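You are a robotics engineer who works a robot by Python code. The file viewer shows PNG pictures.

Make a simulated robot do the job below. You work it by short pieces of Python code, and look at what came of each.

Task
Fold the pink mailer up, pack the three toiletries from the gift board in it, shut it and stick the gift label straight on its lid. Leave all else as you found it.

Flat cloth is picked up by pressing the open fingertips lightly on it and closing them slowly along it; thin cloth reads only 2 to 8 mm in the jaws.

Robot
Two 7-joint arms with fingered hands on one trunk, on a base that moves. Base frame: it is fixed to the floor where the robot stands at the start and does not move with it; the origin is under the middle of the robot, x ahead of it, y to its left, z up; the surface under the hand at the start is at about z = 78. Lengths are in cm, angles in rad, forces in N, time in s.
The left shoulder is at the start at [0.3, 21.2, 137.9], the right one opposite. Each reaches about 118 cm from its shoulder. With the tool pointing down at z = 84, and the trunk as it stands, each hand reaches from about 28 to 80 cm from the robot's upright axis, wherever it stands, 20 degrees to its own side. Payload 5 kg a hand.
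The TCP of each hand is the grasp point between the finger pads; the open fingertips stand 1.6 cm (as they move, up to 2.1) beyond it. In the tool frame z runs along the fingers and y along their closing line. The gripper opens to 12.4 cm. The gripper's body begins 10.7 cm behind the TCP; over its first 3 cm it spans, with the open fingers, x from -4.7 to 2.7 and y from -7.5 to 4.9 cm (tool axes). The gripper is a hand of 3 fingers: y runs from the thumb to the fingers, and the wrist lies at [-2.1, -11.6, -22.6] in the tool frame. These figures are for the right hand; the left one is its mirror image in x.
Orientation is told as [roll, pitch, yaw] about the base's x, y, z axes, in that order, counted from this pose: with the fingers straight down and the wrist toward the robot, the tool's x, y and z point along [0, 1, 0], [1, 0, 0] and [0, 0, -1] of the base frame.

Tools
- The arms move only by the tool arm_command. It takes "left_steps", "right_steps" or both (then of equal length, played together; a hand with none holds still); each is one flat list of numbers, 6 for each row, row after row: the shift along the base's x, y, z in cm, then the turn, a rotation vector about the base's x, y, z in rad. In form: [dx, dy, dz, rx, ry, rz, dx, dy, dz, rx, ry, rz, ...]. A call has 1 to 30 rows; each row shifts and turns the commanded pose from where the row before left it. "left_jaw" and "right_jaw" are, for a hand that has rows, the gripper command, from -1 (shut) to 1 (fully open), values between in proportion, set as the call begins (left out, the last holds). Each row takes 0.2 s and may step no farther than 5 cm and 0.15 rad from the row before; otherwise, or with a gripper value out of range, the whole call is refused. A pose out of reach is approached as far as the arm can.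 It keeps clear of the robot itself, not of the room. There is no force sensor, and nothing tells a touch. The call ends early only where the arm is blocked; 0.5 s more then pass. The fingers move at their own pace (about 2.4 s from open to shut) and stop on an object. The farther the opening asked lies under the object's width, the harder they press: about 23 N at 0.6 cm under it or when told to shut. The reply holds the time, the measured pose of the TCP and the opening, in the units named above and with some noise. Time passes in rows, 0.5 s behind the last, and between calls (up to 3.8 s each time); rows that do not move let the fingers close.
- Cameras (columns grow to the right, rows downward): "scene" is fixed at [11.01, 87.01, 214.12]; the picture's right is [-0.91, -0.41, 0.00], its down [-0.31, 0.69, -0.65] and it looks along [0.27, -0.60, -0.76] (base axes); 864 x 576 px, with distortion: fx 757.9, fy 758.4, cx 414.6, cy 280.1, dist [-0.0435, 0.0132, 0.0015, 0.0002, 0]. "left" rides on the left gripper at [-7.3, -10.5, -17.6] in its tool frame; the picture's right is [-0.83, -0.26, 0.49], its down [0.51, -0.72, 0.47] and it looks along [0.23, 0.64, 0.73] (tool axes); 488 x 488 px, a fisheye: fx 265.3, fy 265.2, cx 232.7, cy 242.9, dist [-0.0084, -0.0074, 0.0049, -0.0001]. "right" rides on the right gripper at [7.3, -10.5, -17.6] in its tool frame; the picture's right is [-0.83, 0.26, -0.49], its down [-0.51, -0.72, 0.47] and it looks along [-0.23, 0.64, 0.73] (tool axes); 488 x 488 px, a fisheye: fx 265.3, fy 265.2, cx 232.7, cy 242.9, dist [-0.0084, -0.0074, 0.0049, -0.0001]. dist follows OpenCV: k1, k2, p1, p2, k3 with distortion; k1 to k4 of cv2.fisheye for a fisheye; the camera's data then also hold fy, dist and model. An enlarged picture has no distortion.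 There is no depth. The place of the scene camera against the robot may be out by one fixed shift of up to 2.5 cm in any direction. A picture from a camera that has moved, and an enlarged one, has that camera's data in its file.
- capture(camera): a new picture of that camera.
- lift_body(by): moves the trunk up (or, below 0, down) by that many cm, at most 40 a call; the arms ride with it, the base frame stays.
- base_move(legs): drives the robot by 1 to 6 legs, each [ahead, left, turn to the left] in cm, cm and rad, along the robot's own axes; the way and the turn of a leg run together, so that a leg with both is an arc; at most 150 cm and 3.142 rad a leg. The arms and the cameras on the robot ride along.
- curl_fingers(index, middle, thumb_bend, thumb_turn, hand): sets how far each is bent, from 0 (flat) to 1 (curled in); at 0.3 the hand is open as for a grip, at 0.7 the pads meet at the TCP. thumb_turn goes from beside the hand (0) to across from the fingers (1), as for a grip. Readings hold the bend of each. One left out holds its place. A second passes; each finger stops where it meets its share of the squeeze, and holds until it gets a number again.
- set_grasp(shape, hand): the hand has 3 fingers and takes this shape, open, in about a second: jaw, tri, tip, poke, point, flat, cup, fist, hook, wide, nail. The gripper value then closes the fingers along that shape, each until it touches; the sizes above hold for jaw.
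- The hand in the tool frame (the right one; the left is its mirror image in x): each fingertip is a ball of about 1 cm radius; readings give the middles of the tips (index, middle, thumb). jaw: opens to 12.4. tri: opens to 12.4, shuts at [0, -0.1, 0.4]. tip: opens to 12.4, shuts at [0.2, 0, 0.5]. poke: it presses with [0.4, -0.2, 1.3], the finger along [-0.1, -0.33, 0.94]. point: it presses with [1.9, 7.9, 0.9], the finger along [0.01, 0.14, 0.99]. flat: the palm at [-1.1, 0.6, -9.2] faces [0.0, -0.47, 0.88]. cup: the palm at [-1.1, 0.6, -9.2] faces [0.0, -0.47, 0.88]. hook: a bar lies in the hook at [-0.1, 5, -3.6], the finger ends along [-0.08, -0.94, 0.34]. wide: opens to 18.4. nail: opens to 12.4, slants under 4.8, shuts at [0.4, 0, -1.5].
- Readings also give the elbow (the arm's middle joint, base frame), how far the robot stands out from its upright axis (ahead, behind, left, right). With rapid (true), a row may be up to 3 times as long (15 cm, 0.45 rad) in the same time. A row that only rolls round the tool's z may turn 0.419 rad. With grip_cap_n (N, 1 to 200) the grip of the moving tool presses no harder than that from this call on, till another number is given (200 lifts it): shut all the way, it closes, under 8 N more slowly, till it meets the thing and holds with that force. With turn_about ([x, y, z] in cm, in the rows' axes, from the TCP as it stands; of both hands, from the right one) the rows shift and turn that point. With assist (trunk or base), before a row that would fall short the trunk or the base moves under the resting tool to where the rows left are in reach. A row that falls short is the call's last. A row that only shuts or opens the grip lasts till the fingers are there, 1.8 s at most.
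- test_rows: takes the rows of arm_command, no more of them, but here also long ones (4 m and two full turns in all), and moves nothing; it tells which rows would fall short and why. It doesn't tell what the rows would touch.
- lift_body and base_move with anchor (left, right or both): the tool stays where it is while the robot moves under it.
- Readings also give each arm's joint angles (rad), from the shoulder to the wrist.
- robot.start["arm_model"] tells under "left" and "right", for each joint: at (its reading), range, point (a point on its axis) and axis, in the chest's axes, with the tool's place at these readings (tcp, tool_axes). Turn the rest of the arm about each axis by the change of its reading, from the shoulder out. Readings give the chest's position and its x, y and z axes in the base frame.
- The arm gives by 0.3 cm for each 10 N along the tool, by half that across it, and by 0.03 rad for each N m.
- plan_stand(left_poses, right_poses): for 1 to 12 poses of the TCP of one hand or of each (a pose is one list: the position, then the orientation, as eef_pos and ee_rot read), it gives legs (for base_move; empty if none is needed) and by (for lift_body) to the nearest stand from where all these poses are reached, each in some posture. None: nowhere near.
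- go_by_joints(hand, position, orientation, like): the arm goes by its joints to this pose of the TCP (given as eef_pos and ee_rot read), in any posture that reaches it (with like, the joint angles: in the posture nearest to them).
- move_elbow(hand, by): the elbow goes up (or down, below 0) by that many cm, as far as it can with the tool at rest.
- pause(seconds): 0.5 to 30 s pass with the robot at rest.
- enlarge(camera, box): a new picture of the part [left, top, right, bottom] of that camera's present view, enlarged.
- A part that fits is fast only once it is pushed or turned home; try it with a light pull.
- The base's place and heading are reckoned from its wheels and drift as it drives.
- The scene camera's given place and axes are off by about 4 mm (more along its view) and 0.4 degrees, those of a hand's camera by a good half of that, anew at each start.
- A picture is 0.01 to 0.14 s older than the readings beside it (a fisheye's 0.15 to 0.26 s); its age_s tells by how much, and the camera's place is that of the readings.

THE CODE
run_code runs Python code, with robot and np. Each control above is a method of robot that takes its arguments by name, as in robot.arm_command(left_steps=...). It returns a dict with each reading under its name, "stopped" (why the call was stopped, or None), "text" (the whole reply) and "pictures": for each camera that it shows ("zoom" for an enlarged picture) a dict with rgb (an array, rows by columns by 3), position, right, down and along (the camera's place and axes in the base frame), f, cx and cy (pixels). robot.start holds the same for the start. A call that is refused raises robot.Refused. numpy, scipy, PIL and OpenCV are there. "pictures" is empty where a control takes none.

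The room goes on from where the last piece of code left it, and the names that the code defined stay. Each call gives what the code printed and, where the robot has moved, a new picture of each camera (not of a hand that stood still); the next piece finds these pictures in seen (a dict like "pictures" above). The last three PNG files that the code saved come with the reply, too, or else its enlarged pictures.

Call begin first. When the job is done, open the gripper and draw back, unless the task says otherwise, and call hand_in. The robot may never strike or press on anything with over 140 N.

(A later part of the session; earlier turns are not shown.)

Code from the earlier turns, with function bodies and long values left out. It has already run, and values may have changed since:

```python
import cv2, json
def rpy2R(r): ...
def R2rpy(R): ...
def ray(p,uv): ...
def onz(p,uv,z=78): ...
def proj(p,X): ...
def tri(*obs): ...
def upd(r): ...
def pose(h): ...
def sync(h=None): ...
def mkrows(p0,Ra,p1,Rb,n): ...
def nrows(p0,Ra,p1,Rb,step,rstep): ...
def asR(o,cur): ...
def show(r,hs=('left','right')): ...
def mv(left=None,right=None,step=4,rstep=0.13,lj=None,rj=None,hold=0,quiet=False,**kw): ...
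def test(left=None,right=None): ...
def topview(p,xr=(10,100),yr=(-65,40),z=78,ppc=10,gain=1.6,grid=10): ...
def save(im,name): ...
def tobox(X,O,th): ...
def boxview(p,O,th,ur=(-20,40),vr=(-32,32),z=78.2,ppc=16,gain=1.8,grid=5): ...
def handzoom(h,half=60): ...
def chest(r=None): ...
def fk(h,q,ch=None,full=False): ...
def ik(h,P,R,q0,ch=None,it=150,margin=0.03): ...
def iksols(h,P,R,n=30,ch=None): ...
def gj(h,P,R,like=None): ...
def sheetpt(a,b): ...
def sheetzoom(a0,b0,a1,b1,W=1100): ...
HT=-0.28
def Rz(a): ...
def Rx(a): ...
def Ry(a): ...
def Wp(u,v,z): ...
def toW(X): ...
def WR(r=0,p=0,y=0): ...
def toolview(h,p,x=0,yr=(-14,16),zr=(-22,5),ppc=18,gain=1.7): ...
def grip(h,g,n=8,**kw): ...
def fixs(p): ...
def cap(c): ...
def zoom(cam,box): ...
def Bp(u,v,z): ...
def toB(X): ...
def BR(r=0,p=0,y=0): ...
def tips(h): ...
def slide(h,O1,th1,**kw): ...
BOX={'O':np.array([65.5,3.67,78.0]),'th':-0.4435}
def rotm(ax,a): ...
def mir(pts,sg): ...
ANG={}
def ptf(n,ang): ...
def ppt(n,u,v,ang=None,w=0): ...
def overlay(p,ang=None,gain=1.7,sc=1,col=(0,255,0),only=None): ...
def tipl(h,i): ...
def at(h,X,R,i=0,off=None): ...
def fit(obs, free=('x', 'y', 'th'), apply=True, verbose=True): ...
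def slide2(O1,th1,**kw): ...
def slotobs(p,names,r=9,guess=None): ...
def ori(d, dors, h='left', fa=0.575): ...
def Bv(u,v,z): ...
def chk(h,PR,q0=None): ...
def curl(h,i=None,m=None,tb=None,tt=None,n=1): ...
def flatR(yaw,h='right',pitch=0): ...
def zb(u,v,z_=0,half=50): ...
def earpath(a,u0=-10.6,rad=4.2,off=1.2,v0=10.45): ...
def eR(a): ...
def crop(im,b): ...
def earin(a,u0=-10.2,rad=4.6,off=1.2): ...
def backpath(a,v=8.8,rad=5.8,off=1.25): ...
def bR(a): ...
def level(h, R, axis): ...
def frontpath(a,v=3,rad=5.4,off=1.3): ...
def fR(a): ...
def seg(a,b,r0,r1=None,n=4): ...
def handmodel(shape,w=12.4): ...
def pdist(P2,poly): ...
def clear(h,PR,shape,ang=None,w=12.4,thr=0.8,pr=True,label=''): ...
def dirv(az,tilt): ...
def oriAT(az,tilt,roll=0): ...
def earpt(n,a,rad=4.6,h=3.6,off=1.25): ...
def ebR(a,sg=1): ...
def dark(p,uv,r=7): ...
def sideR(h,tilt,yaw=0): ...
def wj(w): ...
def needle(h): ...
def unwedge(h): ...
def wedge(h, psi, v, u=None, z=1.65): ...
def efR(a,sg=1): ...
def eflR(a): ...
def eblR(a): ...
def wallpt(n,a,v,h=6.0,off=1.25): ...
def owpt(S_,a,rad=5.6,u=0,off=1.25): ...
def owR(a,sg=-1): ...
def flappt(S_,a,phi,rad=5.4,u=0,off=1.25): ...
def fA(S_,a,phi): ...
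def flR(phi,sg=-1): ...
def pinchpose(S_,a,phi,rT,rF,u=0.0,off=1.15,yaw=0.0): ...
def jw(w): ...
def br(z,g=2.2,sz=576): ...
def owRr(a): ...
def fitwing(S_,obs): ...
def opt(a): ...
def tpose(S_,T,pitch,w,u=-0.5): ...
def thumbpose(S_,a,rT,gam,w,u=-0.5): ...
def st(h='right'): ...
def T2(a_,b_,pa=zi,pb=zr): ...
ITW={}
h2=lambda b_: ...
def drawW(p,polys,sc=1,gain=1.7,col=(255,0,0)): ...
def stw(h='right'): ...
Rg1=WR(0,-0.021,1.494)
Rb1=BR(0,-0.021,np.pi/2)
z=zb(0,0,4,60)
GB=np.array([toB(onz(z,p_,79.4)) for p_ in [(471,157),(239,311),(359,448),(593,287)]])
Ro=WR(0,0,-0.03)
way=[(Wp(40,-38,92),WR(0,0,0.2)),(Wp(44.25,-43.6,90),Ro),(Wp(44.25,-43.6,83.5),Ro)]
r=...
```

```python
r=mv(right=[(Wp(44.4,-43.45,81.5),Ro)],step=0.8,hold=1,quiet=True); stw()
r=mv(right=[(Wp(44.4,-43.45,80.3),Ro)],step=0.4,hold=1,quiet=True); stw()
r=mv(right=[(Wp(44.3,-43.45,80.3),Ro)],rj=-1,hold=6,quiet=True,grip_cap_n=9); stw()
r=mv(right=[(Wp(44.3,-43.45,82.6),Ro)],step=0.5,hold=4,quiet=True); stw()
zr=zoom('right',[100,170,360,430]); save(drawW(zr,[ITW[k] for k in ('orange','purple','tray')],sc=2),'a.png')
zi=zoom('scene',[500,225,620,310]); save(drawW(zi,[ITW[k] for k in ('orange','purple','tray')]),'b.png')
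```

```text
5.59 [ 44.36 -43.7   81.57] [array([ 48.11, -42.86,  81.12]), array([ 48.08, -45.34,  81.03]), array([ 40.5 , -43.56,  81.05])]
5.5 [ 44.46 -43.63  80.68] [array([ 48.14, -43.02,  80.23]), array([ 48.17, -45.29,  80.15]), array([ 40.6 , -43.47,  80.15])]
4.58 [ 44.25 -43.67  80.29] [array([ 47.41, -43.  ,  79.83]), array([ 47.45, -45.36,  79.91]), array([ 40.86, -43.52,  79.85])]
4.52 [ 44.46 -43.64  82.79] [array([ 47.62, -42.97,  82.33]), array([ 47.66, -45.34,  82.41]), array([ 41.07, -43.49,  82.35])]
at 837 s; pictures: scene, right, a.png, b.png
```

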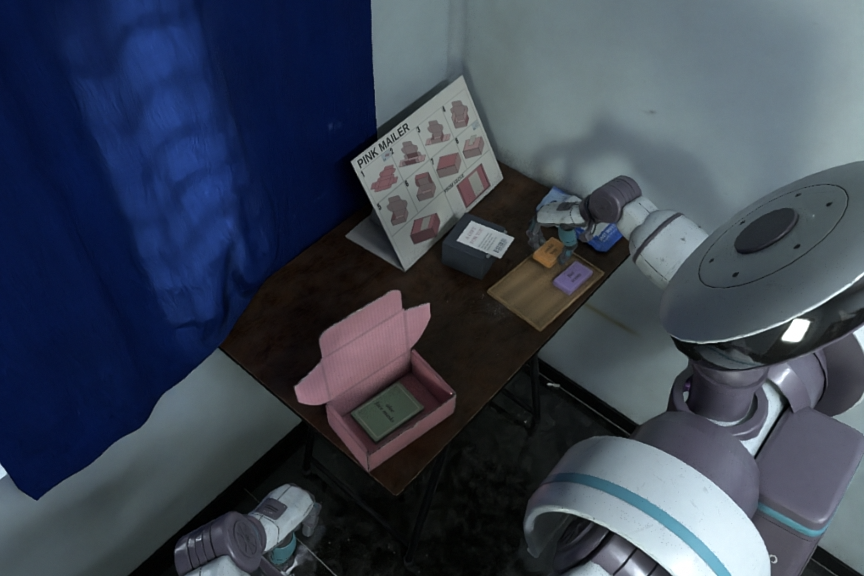

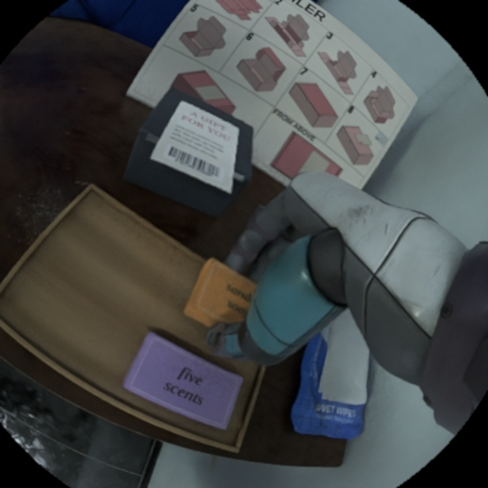

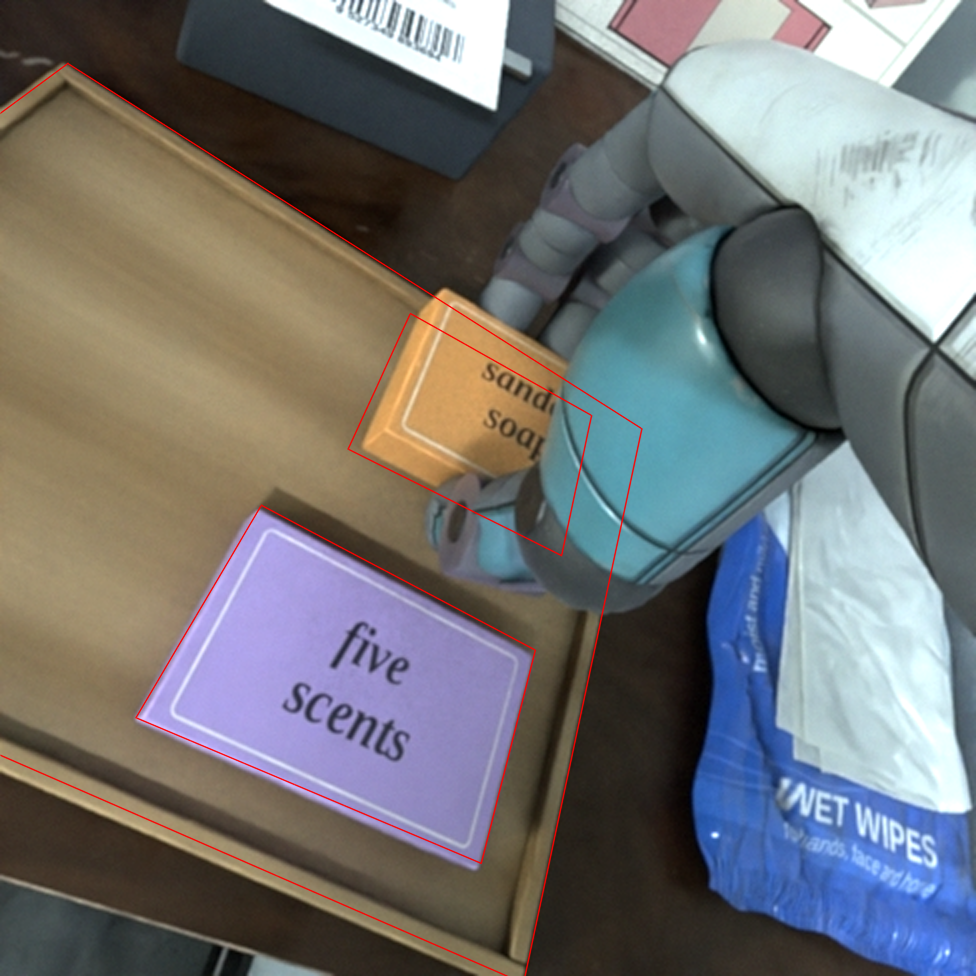

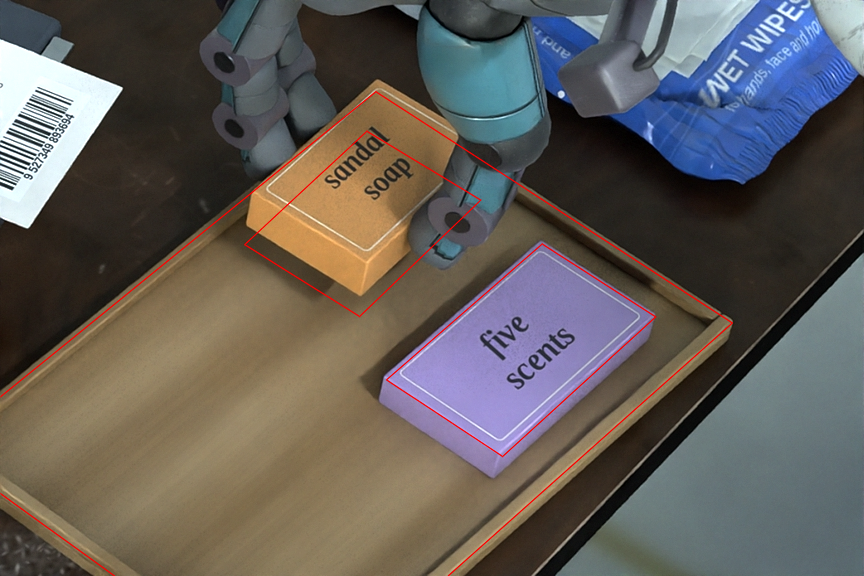

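```python
Rb0=BR(0,0,np.pi/2)
way=[(Wp(41,-43,90),Ro),(Wp(39,-22,91),WR(0,0,0.9)),(Bp(-0.5,-12,12),Rb0),(Bp(0.2,-3.65,11.5),Rb0),(Bp(0.7,-3.65,6),Rb0)]
for x in way[2:]+[(Bp(0.7,-3.65,3),Rb0)]: clear('right',x,'jaw',w=6,thr=1.2)
r=test(right=way)
if 'every row' in r['text']:
    r=mv(right=way,step=2.5,rstep=0.1,hold=1,quiet=True); st()
    r=mv(right=(Bp(0.7,-3.65,3.05),Rb0),step=0.6,hold=2,quiet=True); st()
    z=zb(0,0,4,60); save(overlay(z,ANG,gain=1.6,only=('base',)),'a.png')
```

```text
[]
 []
 [('thumb', 'rR', 0.76), ('thumb', 'iR', 0.76)]
 [('index', 'base', 1.06), ('middle', 'base', 1.06), ('thumb', 'rR', 0.64), ('thumb', 'iR', 0.64)]
every row is in reach
right fingertips at the last pose, as now bent (base frame): [[48.7, 15.8, 83.6], [50.8, 14.6, 83.7], [46.3, 9.5, 83.7]]
4.37 [0.56, 0.56, 0.56, 1.0] [ 0.74 -3.96  6.06] [array([-0.02, -0.83,  5.59]), array([ 2.34, -0.71,  5.67]), array([ 0.61, -7.35,  5.63])]
4.49 [0.56, 0.56, 0.56, 1.0] [ 0.75 -3.93  3.22] [array([-0.01, -0.8 ,  2.75]), array([ 2.27, -0.73,  2.8 ]), array([ 0.79, -7.33,  2.77])]
at 846 s; pictures: scene, right, a.png
```

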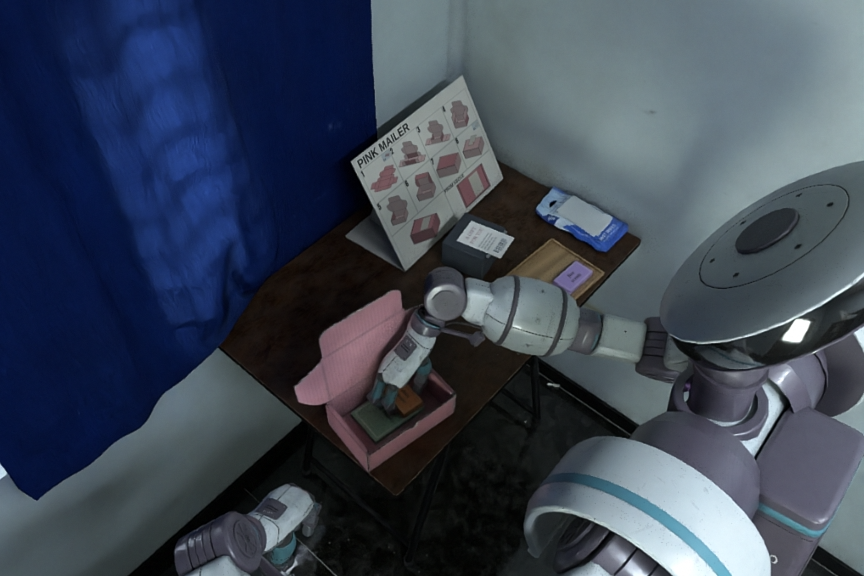

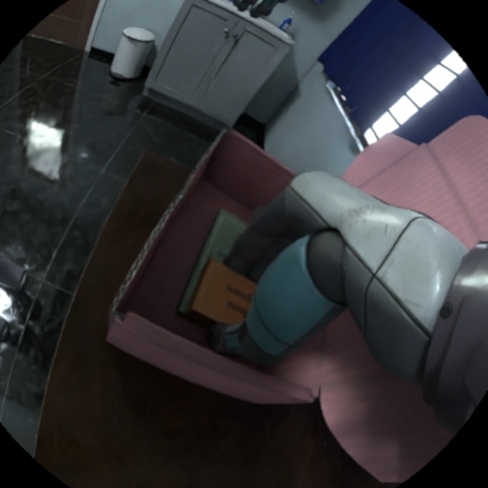

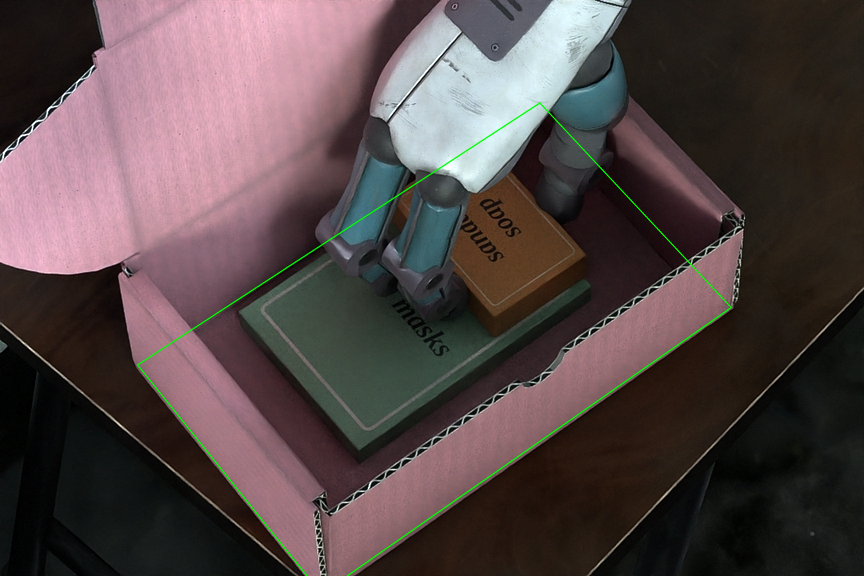

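```python
r=mv(right=(Bp(0.7,-3.65,3.05),Rb0),rj=jw(5.7),hold=3,quiet=True); st()
r=mv(right=[(Bp(0.7,-3.55,6),Rb0),(Bp(0.2,-3.55,11.5),Rb0)],step=1.2,quiet=True)
Rp=WR(0,0,-0.075)
way=[(Bp(-1,-14,13),Rb0),(Wp(37,-24,91),WR(0,0,0.8)),(Wp(36.9,-42.2,89),Rp),(Wp(36.9,-42.2,83),Rp)]
r=test(right=way)
if 'every row' in r['text']:
    r=mv(right=way,rj=jw(6.2),step=3,hold=2,quiet=True); stw(); print(toW(np.array(r['right_elbow'])))
    zr=zoom('right',[100,170,360,430]); save(drawW(zr,[ITW[k] for k in ('purple','tray')],sc=2),'a.png')
    z=zb(0,0,4,60); save(overlay(z,ANG,gain=1.6,only=('base',)),'b.png')
```

```text
5.72 [0.51, 0.52, 0.52, 1.0] [ 0.75 -3.93  3.17] [array([ 0.04, -0.09,  2.64]), array([ 2.27, -0.12,  2.65]), array([ 0.74, -7.93,  2.77])]
every row is in reach
right fingertips at the last pose, as now bent (base frame): [[30.0, -34.7, 82.6], [29.2, -36.8, 82.6], [22.4, -32.7, 82.7]]
6.05 [ 36.84 -42.39  83.04] [array([ 40.89, -41.84,  82.54]), array([ 40.63, -44.16,  82.57]), array([ 32.7 , -42.06,  82.62])]
[-17.76 -34.43  99.3 ]
at 854 s; pictures: scene, right, a.png, b.png
```

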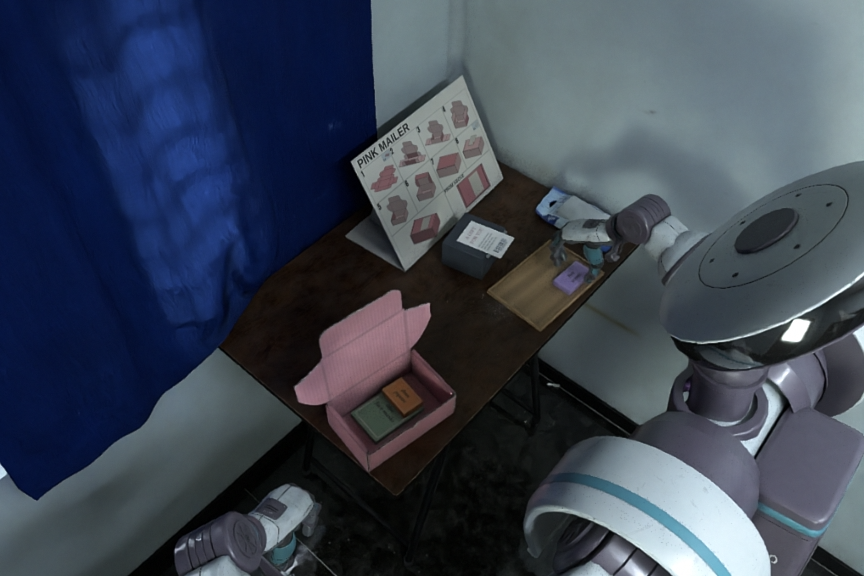

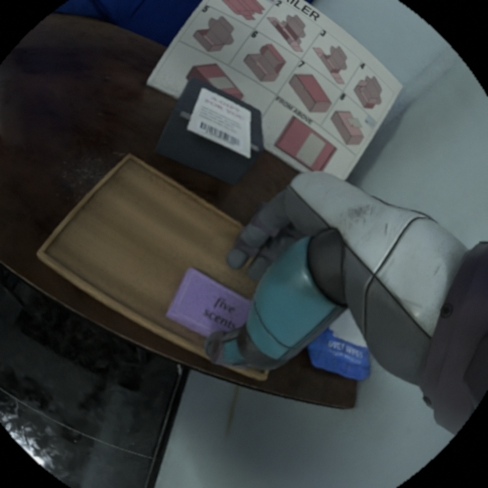

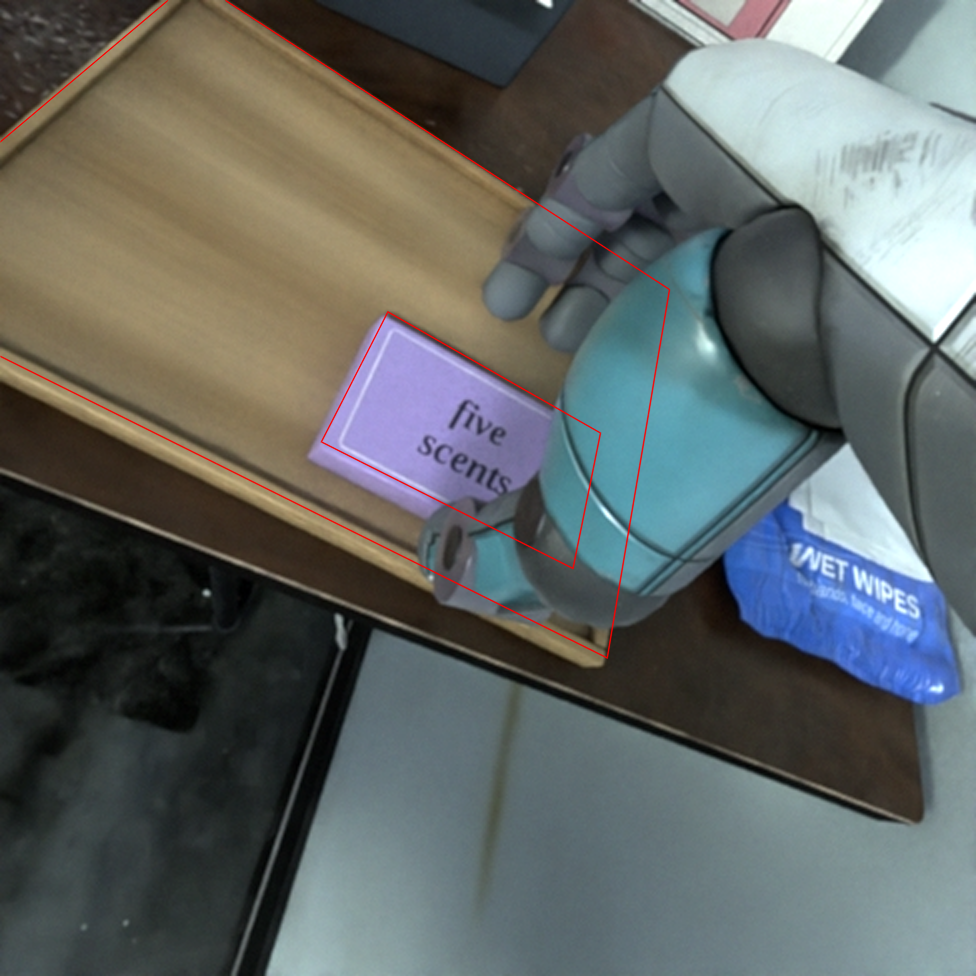

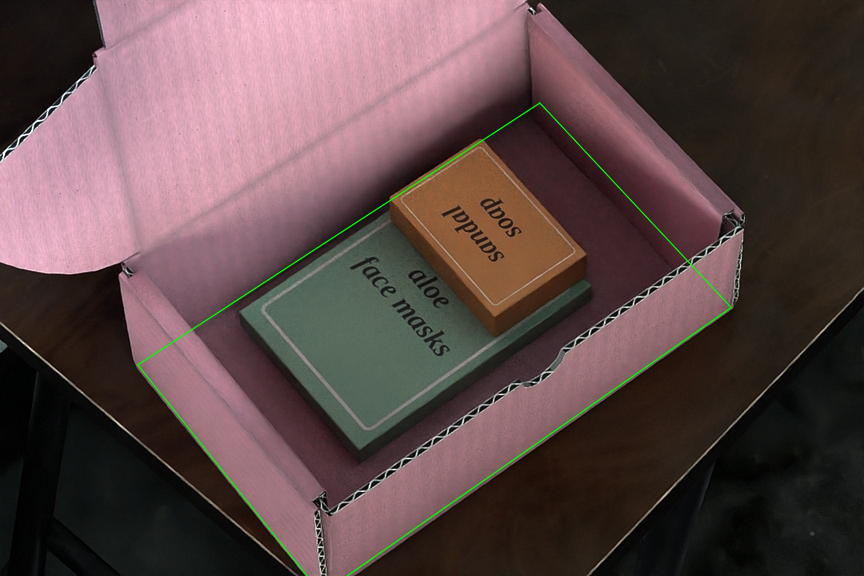

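```python
r=mv(right=[(Wp(37.1,-41.8,81.6),Rp),(Wp(37.1,-41.8,80.6),Rp)],step=0.6,hold=1,quiet=True); stw()
r=mv(right=[(Wp(38.4,-41.9,80.6),Rp)],step=0.4,hold=1,quiet=True); stw()
r=mv(right=[(Wp(38.3,-41.9,80.05),Rp)],step=0.3,hold=1,quiet=True); stw()
r=mv(right=[(Wp(38.1,-41.9,80.05),Rp)],rj=-1,hold=7,quiet=True,grip_cap_n=9); stw()
r=mv(right=[(Wp(38.1,-41.9,82.5),Rp)],step=0.5,hold=4,quiet=True); stw()
zr=zoom('right',[100,170,360,430]); save(drawW(zr,[ITW[k] for k in ('purple','tray')],sc=2),'a.png')
zi=zoom('scene',[510,235,630,320]); save(drawW(zi,[ITW[k] for k in ('purple','tray')]),'b.png')
```

```text
6.05 [ 37.11 -42.01  80.71] [array([ 41.16, -41.46,  80.21]), array([ 40.9 , -43.78,  80.23]), array([ 32.97, -41.68,  80.3 ])]
6.06 [ 38.29 -41.99  80.73] [array([ 42.34, -41.45,  80.23]), array([ 42.08, -43.76,  80.25]), array([ 34.15, -41.67,  80.32])]
6.06 [ 38.47 -42.14  80.21] [array([ 42.53, -41.59,  79.71]), array([ 42.27, -43.91,  79.74]), array([ 34.34, -41.81,  79.79])]
4.46 [ 38.18 -42.01  80.28] [array([ 41.39, -41.47,  79.76]), array([ 41.12, -43.8 ,  79.81]), array([ 34.64, -41.75,  79.98])]
4.44 [ 38.15 -42.05  82.62] [array([ 41.35, -41.51,  82.1 ]), array([ 41.1 , -43.83,  82.15]), array([ 34.61, -41.79,  82.33])]
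at 861 s; pictures: scene, right, a.png, b.png
```

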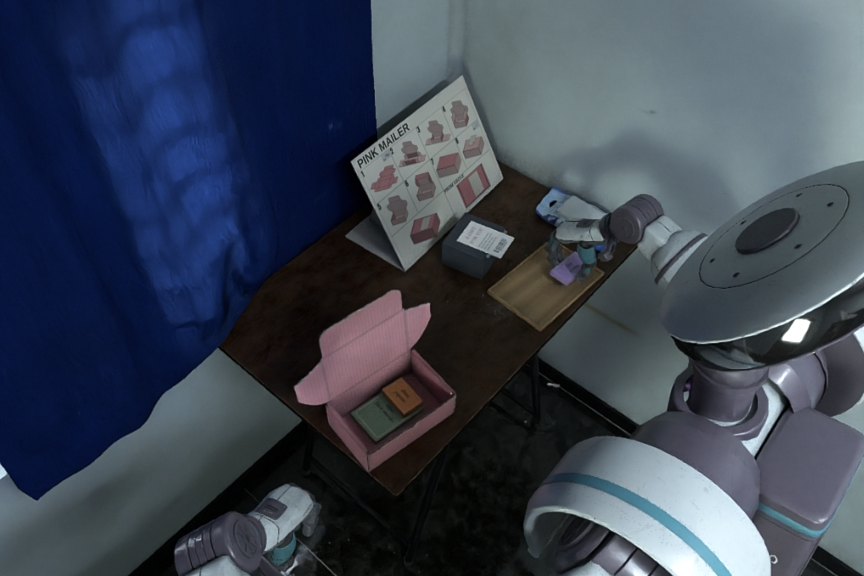

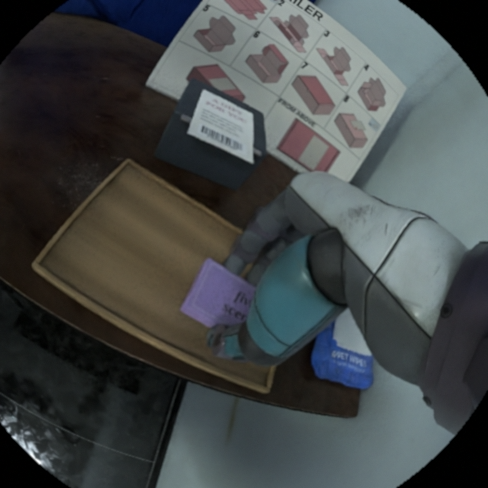

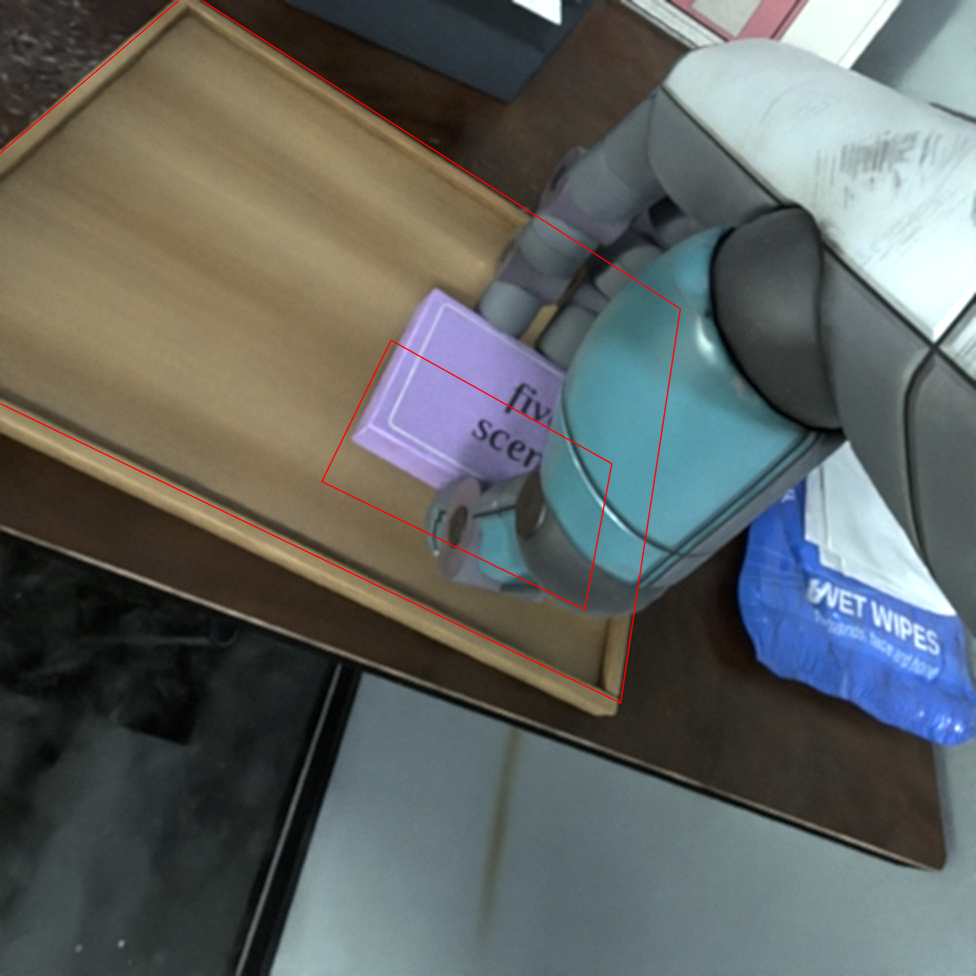

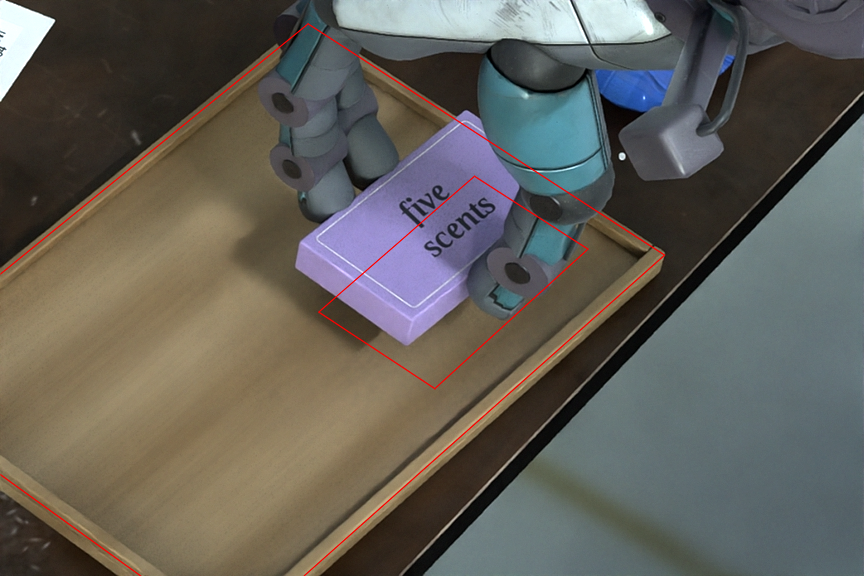

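```python
way=[(Wp(38,-41.9,90),Rp),(Wp(38,-22,91),WR(0,0,0.9)),(Bp(-0.8,-12,12),Rb0),(Bp(-0.2,3.95,11.5),Rb0),(Bp(0.25,3.95,6),Rb0)]
for x in way[2:]+[(Bp(0.25,3.95,3),Rb0)]: clear('right',x,'jaw',w=6,thr=1.4)
r=test(right=way)
if 'every row' in r['text']:
    r=mv(right=way,step=2.5,rstep=0.1,hold=1,quiet=True); st()
    r=mv(right=(Bp(0.25,3.95,3.0),Rb0),step=0.6,hold=2,quiet=True); st()
    z=zb(0,0,4,60); save(overlay(z,ANG,gain=1.6,only=('base',)),'a.png')
```

```text
[]
 []
 [('wrist', 'tuck', 1.37), ('index', 'eFL', 1.25), ('index', 'rL', 0.96), ('index', 'iL', 0.96), ('middle', 'eBL', 0.96), ('middle', 'oL', 1.31), ('middle', 'rL', 0.69), ('middle', 'iL', 0.66)]
 [('wrist', 'tuck', 1.02), ('index', 'base', 1.06), ('index', 'eFL', 1.14), ('index', 'rL', 1.17), ('index', 'iL', 0.88), ('index', 'table', 1.3), ('middle', 'base', 1.06), ('middle', 'eBL', 0.38), ('middle', 'oL', 0.54), ('middle', 'rL', -0.11), ('middle', 'iL', -0.11), ('middle', 'table', 1.3), ('thumb', 'base', 1.26)]
every row is in reach
right fingertips at the last pose, as now bent (base frame): [[51.9, 22.6, 83.6], [54.0, 21.5, 83.6], [49.5, 16.4, 83.8]]
4.44 [0.57, 0.57, 0.56, 1.0] [0.2  3.83 6.26] [array([-0.6 ,  6.82,  5.8 ]), array([1.81, 6.79, 5.83]), array([0.25, 0.4 , 5.92])]
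4.36 [0.57, 0.57, 0.55, 1.0] [0.35 3.72 3.19] [array([-0.45,  6.71,  2.74]), array([1.96, 6.68, 2.78]), array([0.4 , 0.29, 2.84])]
at 871 s; pictures: scene, right, a.png
```

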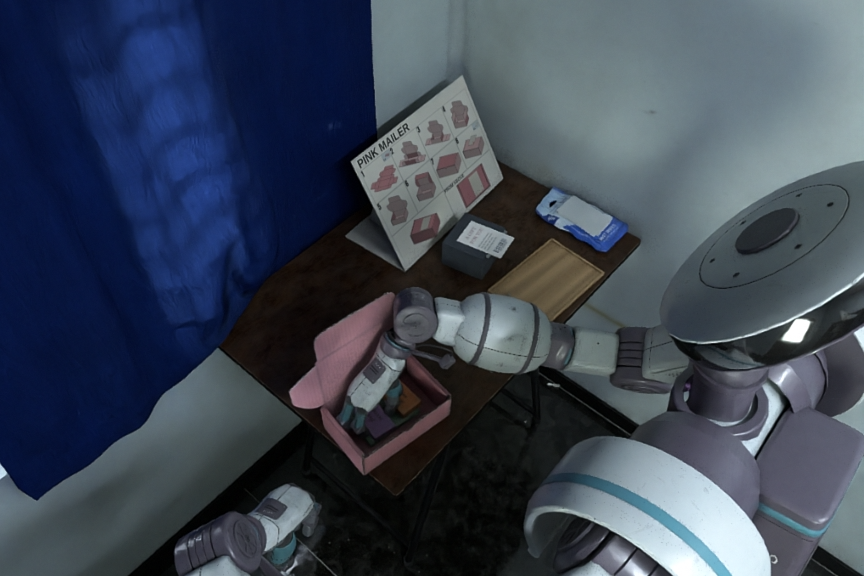

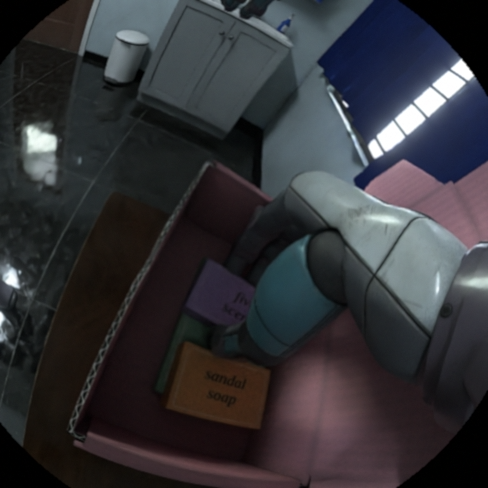

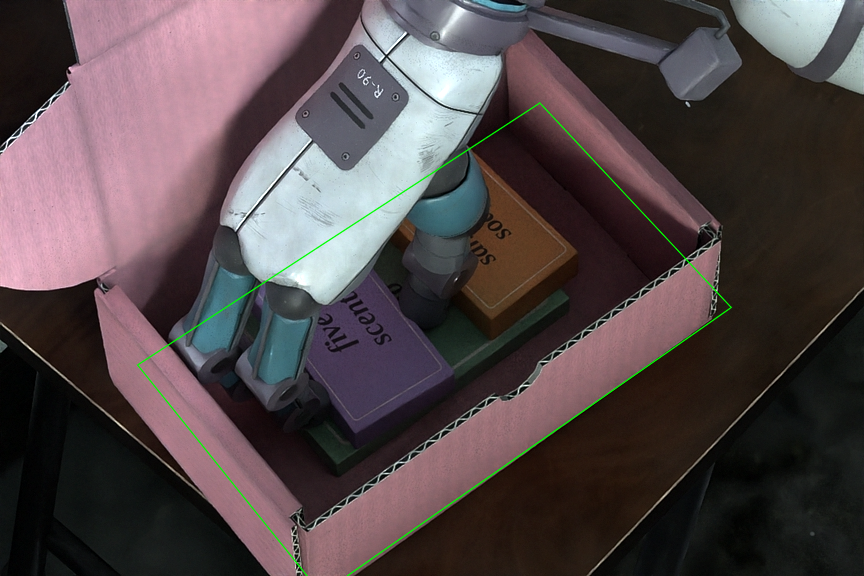

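```python
r=mv(right=(Bp(0.25,3.9,3.0),Rb0),rj=jw(5.5),hold=3,quiet=True); st()
r=mv(right=[(Bp(0.25,3.85,6),Rb0),(Bp(-0.2,3.5,11.5),Rb0)],step=1.0,quiet=True)
r=mv(right=[(Bp(-2,-10,13),Rb0),(Wp(36,-16,94),WR(0,0,1.0))],step=3,hold=2,quiet=True,grip_cap_n=200); stw()
z=zb(0,0,6,70); save(overlay(z,ANG,gain=1.6,only=('base',)),'a.png')
```

```text
5.73 [0.53, 0.53, 0.51, 1.0] [0.39 3.7  3.17] [array([-0.41,  7.31,  2.75]), array([1.99, 7.35, 2.8 ]), array([ 0.37, -0.36,  2.69])]
5.55 [ 36.02 -16.09  94.27] [array([ 37.31, -12.59,  93.72]), array([ 39.32, -13.82,  93.74]), array([ 33.88, -19.43,  93.96])]
at 878 s; pictures: scene, right, a.png
```

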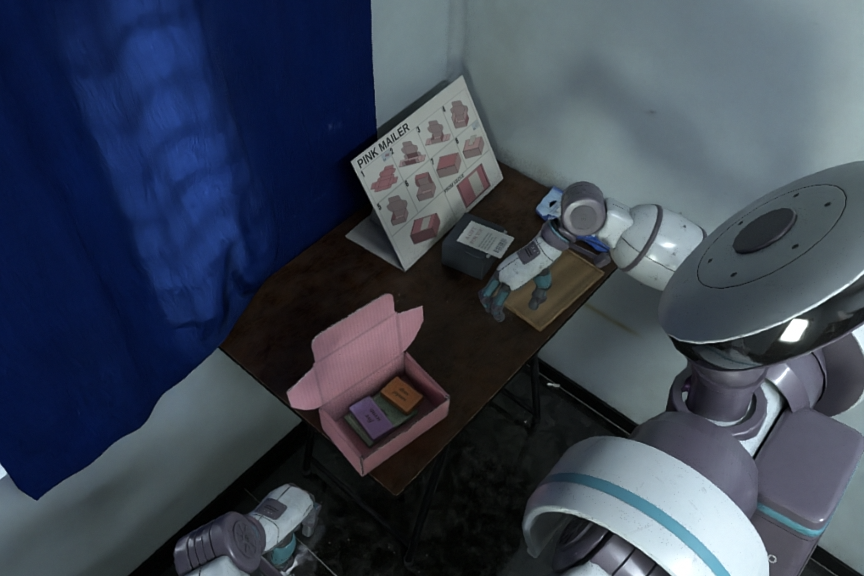

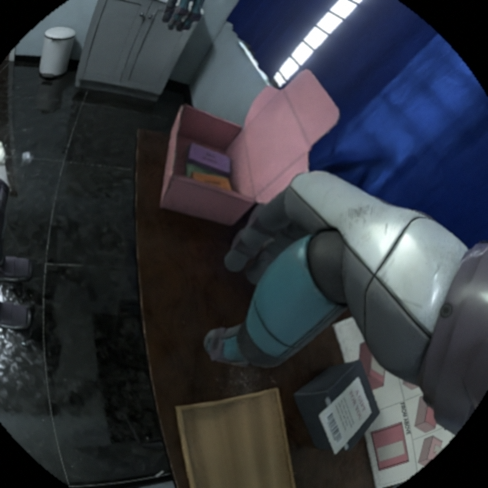

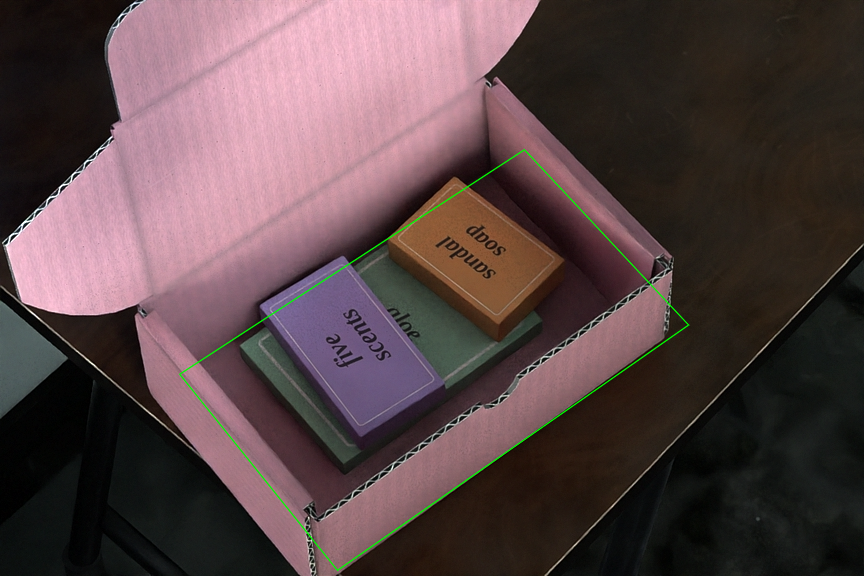

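```python
z=zb(0,1.5,8,90); save(np.clip(z['rgb']*1.5,0,255).astype(np.uint8),'a.png')
zr=zoom('right',[150,65,345,260]); save(cv2.resize(np.clip(zr['rgb']*1.5,0,255).astype(np.uint8),None,fx=2,fy=2,interpolation=cv2.INTER_CUBIC),'b.png')
```

```text
at 878 s; pictures: a.png, b.png
```

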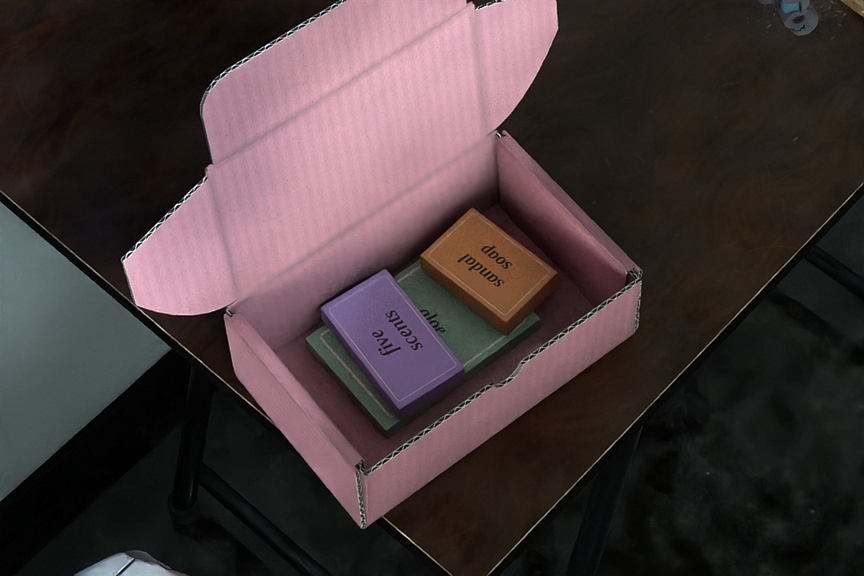

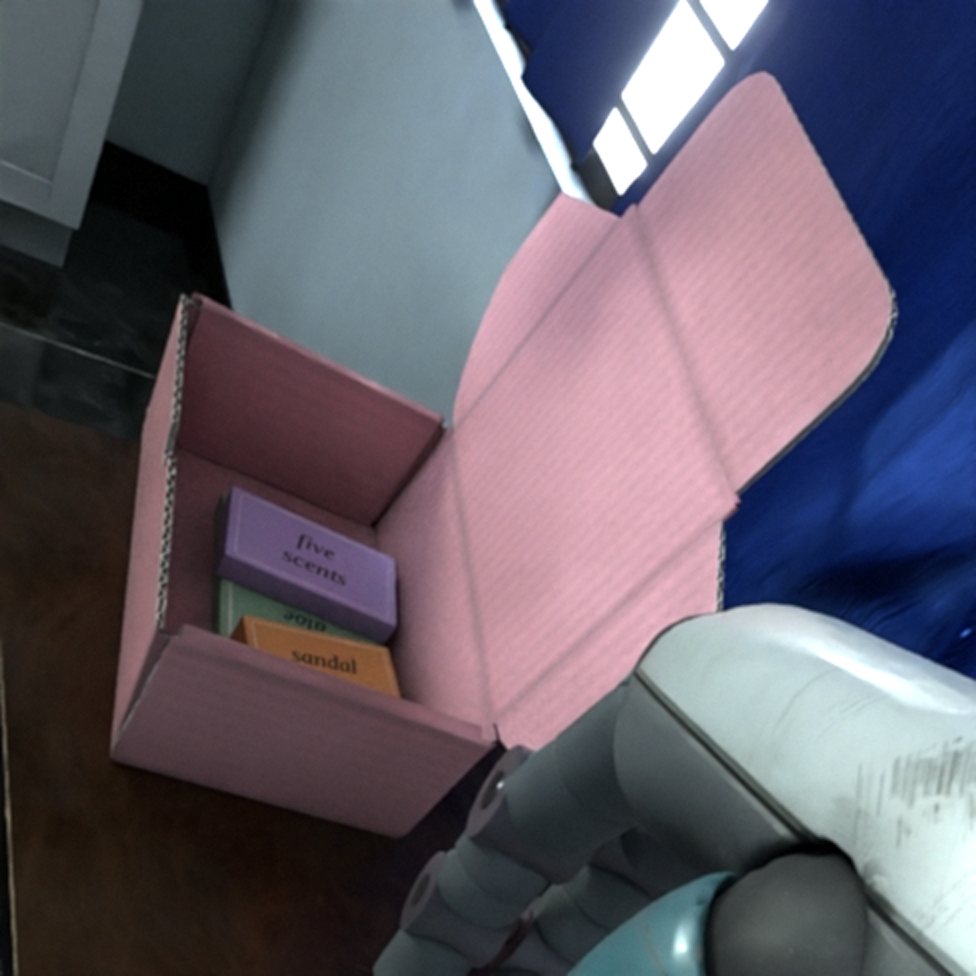

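```python
BOX['O']=BOX['O']+Bv(0,1.5,0)
obs=[(z,'base',-6.8,10.9,(364,528)),(z,'base',-6.8,-10.9,(636,331)),(z,'F',-14,-10.45,(640,279)),(z,'F',-14,10.45,(366,471)),(z,'lid',27.15,9.65,(206,168)),(z,'lid',27.15,-9.65,(471,2)),(z,'dL',24.3,16.2,(122,259)),
(zr,'base',-6.8,-10.9,h2((111,757))),(zr,'base',6.8,-10.9,h2((401,838))),(zr,'F',-14,-10.45,h2((161,630))),(zr,'F',-14,10.45,h2((186,296))),(zr,'lid',27.15,9.65,h2((634,205))),(zr,'lid',27.15,-9.65,h2((738,503))),(zr,'dL',24.3,16.2,h2((562,194))),(zr,'tuck',34.2,7.2,h2((771,73))),(zr,'tuck',34.2,-7.2,h2((890,290)))]
ANG.setdefault('tuck',0.0)
fit(obs,free=('x','y','th','F','B','lid','dL','tuck'))
save(overlay(z,ANG,gain=1.4),'a.png'); save(overlay(zr,ANG,gain=1.4,sc=2),'b.png')
OB=np.array([toB(onz(z,p_,81.15)) for p_ in [(471,208),(420,255),(506,321),(558,272)]]); print(OB.round(2))
PB=np.array([toB(onz(z,p_,80.8)) for p_ in [(385,268),(320,307),(397,412),(464,369)]]); print(PB.round(2))
print([toB(onz(z,p_,79.4)).round(2) for p_ in [(305,339),(387,428),(540,318)]])
```

```text
{'x': 49.889, 'y': 17.457, 'th': -0.469, 'F': 86.18, 'B': 101.289, 'lid': -25.758, 'dL': -2.911, 'tuck': 12.133} res [0.06 0.07 0.12 0.11 0.12 0.14 0.05 0.07 0.16 0.18 0.11 0.22 0.19 0.1  0.2  0.21] W [45.49 13.66 78.  ] -0.189
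[[ 5.73 -7.19  3.15]
 [ 4.95 -2.4   3.15]
 [-2.37 -3.66  3.15]
 [-1.64 -8.52  3.15]]
[[ 5.77 -0.17  2.8 ]
 [ 6.04  4.78  2.8 ]
 [-3.02  5.46  2.8 ]
 [-3.25  0.4   2.8 ]]
[array([5.48, 6.48, 1.4 ]), array([-2.87,  6.19,  1.4 ]), array([-2.74, -6.14,  1.4 ])]
at 878 s; pictures: a.png, b.png
```

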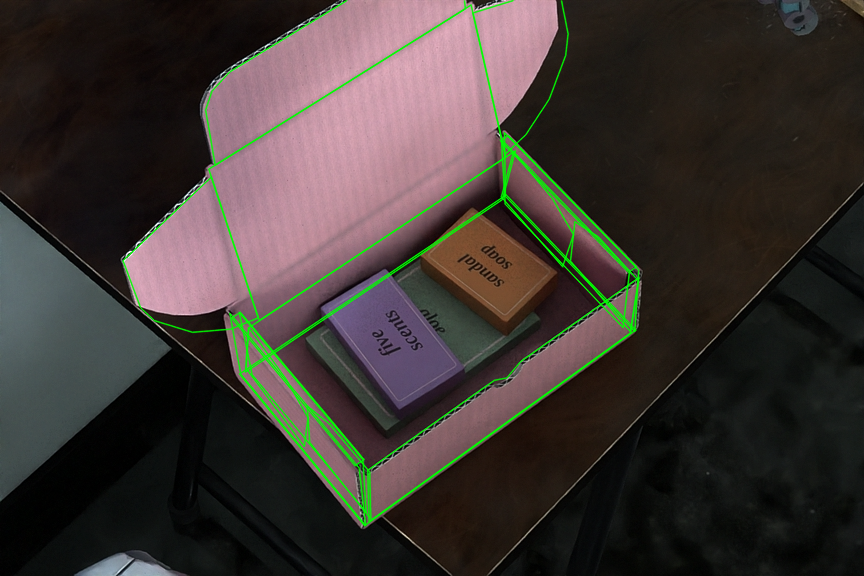

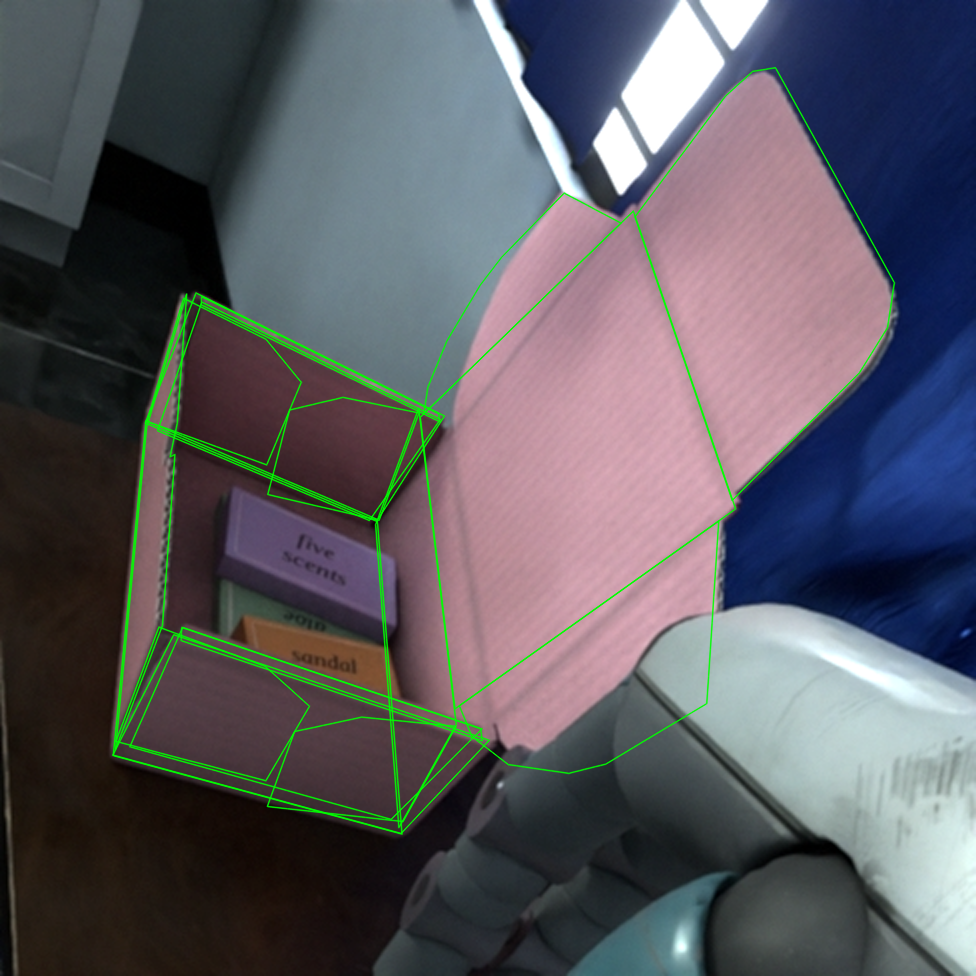

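```python
ANG.update(B=88.8,lid=-5,tuck=0.0)
fit(obs,free=('x','y','th','F','lid','dL','tuck'))
Rl=BR(0,0,-np.pi/2)
way=[(Bp(-3,20,16),Rl),(Bp(-0.8,10.55,13),Rl),(Bp(-0.8,10.55,5.3),Rl)]
for x in way: clear('left',x,'jaw',w=3.6,thr=1.2)
r=test(left=way)
if 'every row' in r['text']:
    r=mv(left=way[:2],lj=jw(3.6),step=3,hold=1,quiet=True)
    r=mv(left=way[2],step=1.2,hold=1,quiet=True); st('left')
    r=mv(left=way[2],lj=jw(0.5),hold=5,quiet=True,grip_cap_n=10); st('left')
    z=zb(0,3,6,70); save(overlay(z,ANG,gain=1.4),'a.png')
```

```text
{'x': 49.802, 'y': 17.47, 'th': -0.469, 'F': 86.835, 'lid': -5.909, 'dL': 0.489, 'tuck': 4.218} res [0.09 0.13 0.12 0.13 0.24 0.1  0.14 0.14 0.12 0.16 0.1  0.23 0.21 0.52 0.64 0.64] W [45.4  13.65 78.  ] -0.189
 []
 []
 []
every row is in reach
left fingertips at the last pose, as now bent (base frame): [[51.9, 25.1, 82.9], [53.9, 24.0, 82.9], [55.1, 29.8, 83.0]]
3.64 [0.59, 0.58, 0.58, 1.0] [-0.89 10.51  5.34] [array([-1.7 ,  7.81,  4.84]), array([0.64, 7.68, 4.88]), array([-0.87, 13.41,  4.98])]
0.71 [0.69, 0.69, 0.68, 1.0] [-0.91 10.52  5.36] [array([-1.83,  9.3 ,  4.92]), array([0.71, 9.33, 4.88]), array([-0.97, 11.98,  5.05])]
at 885 s; pictures: scene, left, a.png
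```

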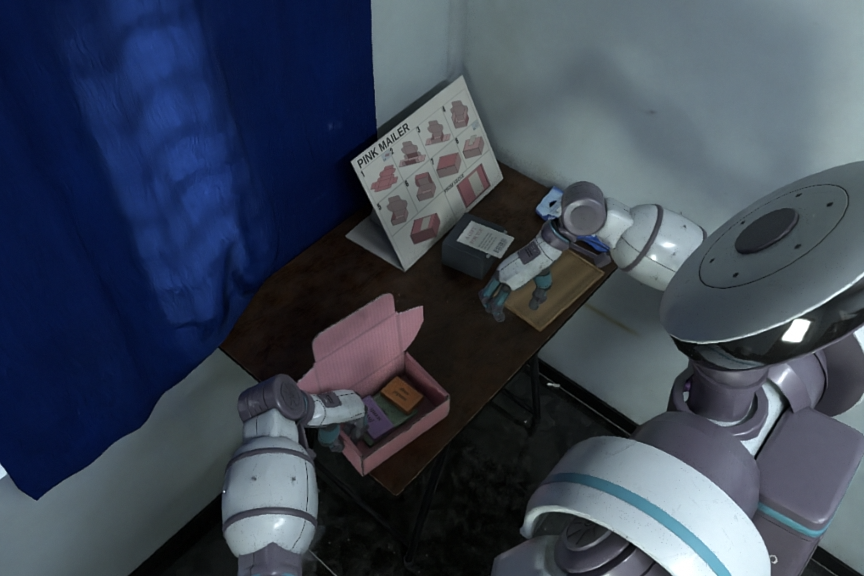

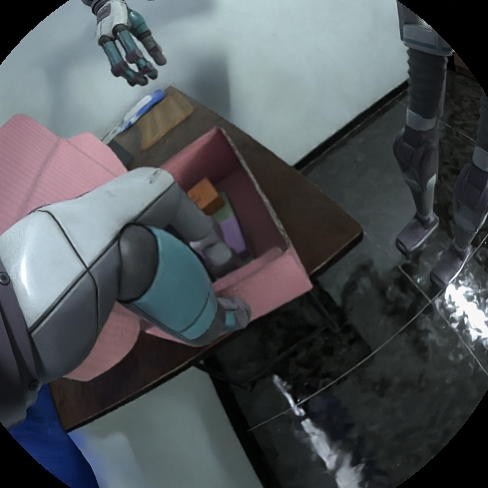

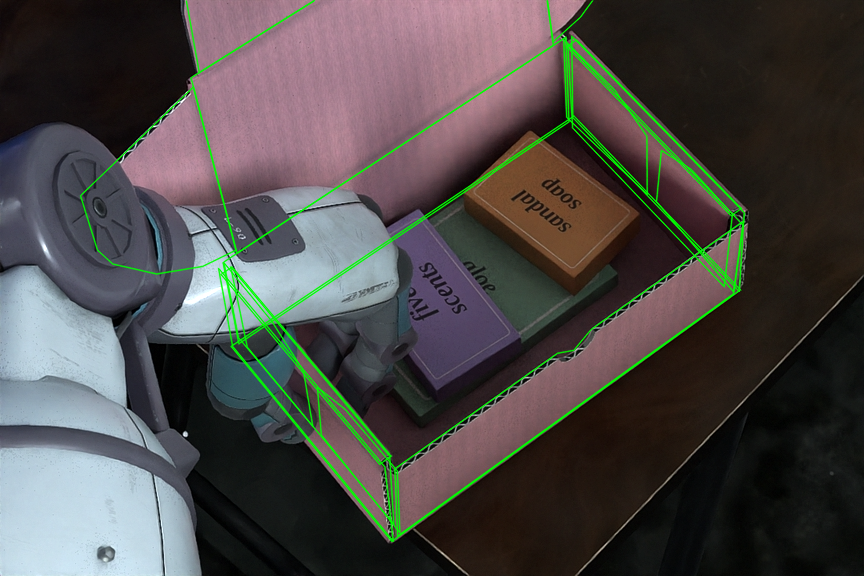

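```python
r=slide('left',Wp(47,7,78),HT,step=0.6,rstep=0.025,hold=2,quiet=True,grip_cap_n=20); st('left')
z=zb(0,0,6,70); save(overlay(z,ANG,gain=1.4),'a.png')
```

```text
0.63 [0.7, 0.68, 0.68, 1.0] [-0.77 10.36  5.36] [array([-1.55,  9.1 ,  4.95]), array([0.77, 9.12, 4.87]), array([-0.74, 11.83,  4.98])]
at 888 s; pictures: scene, left, a.png
```

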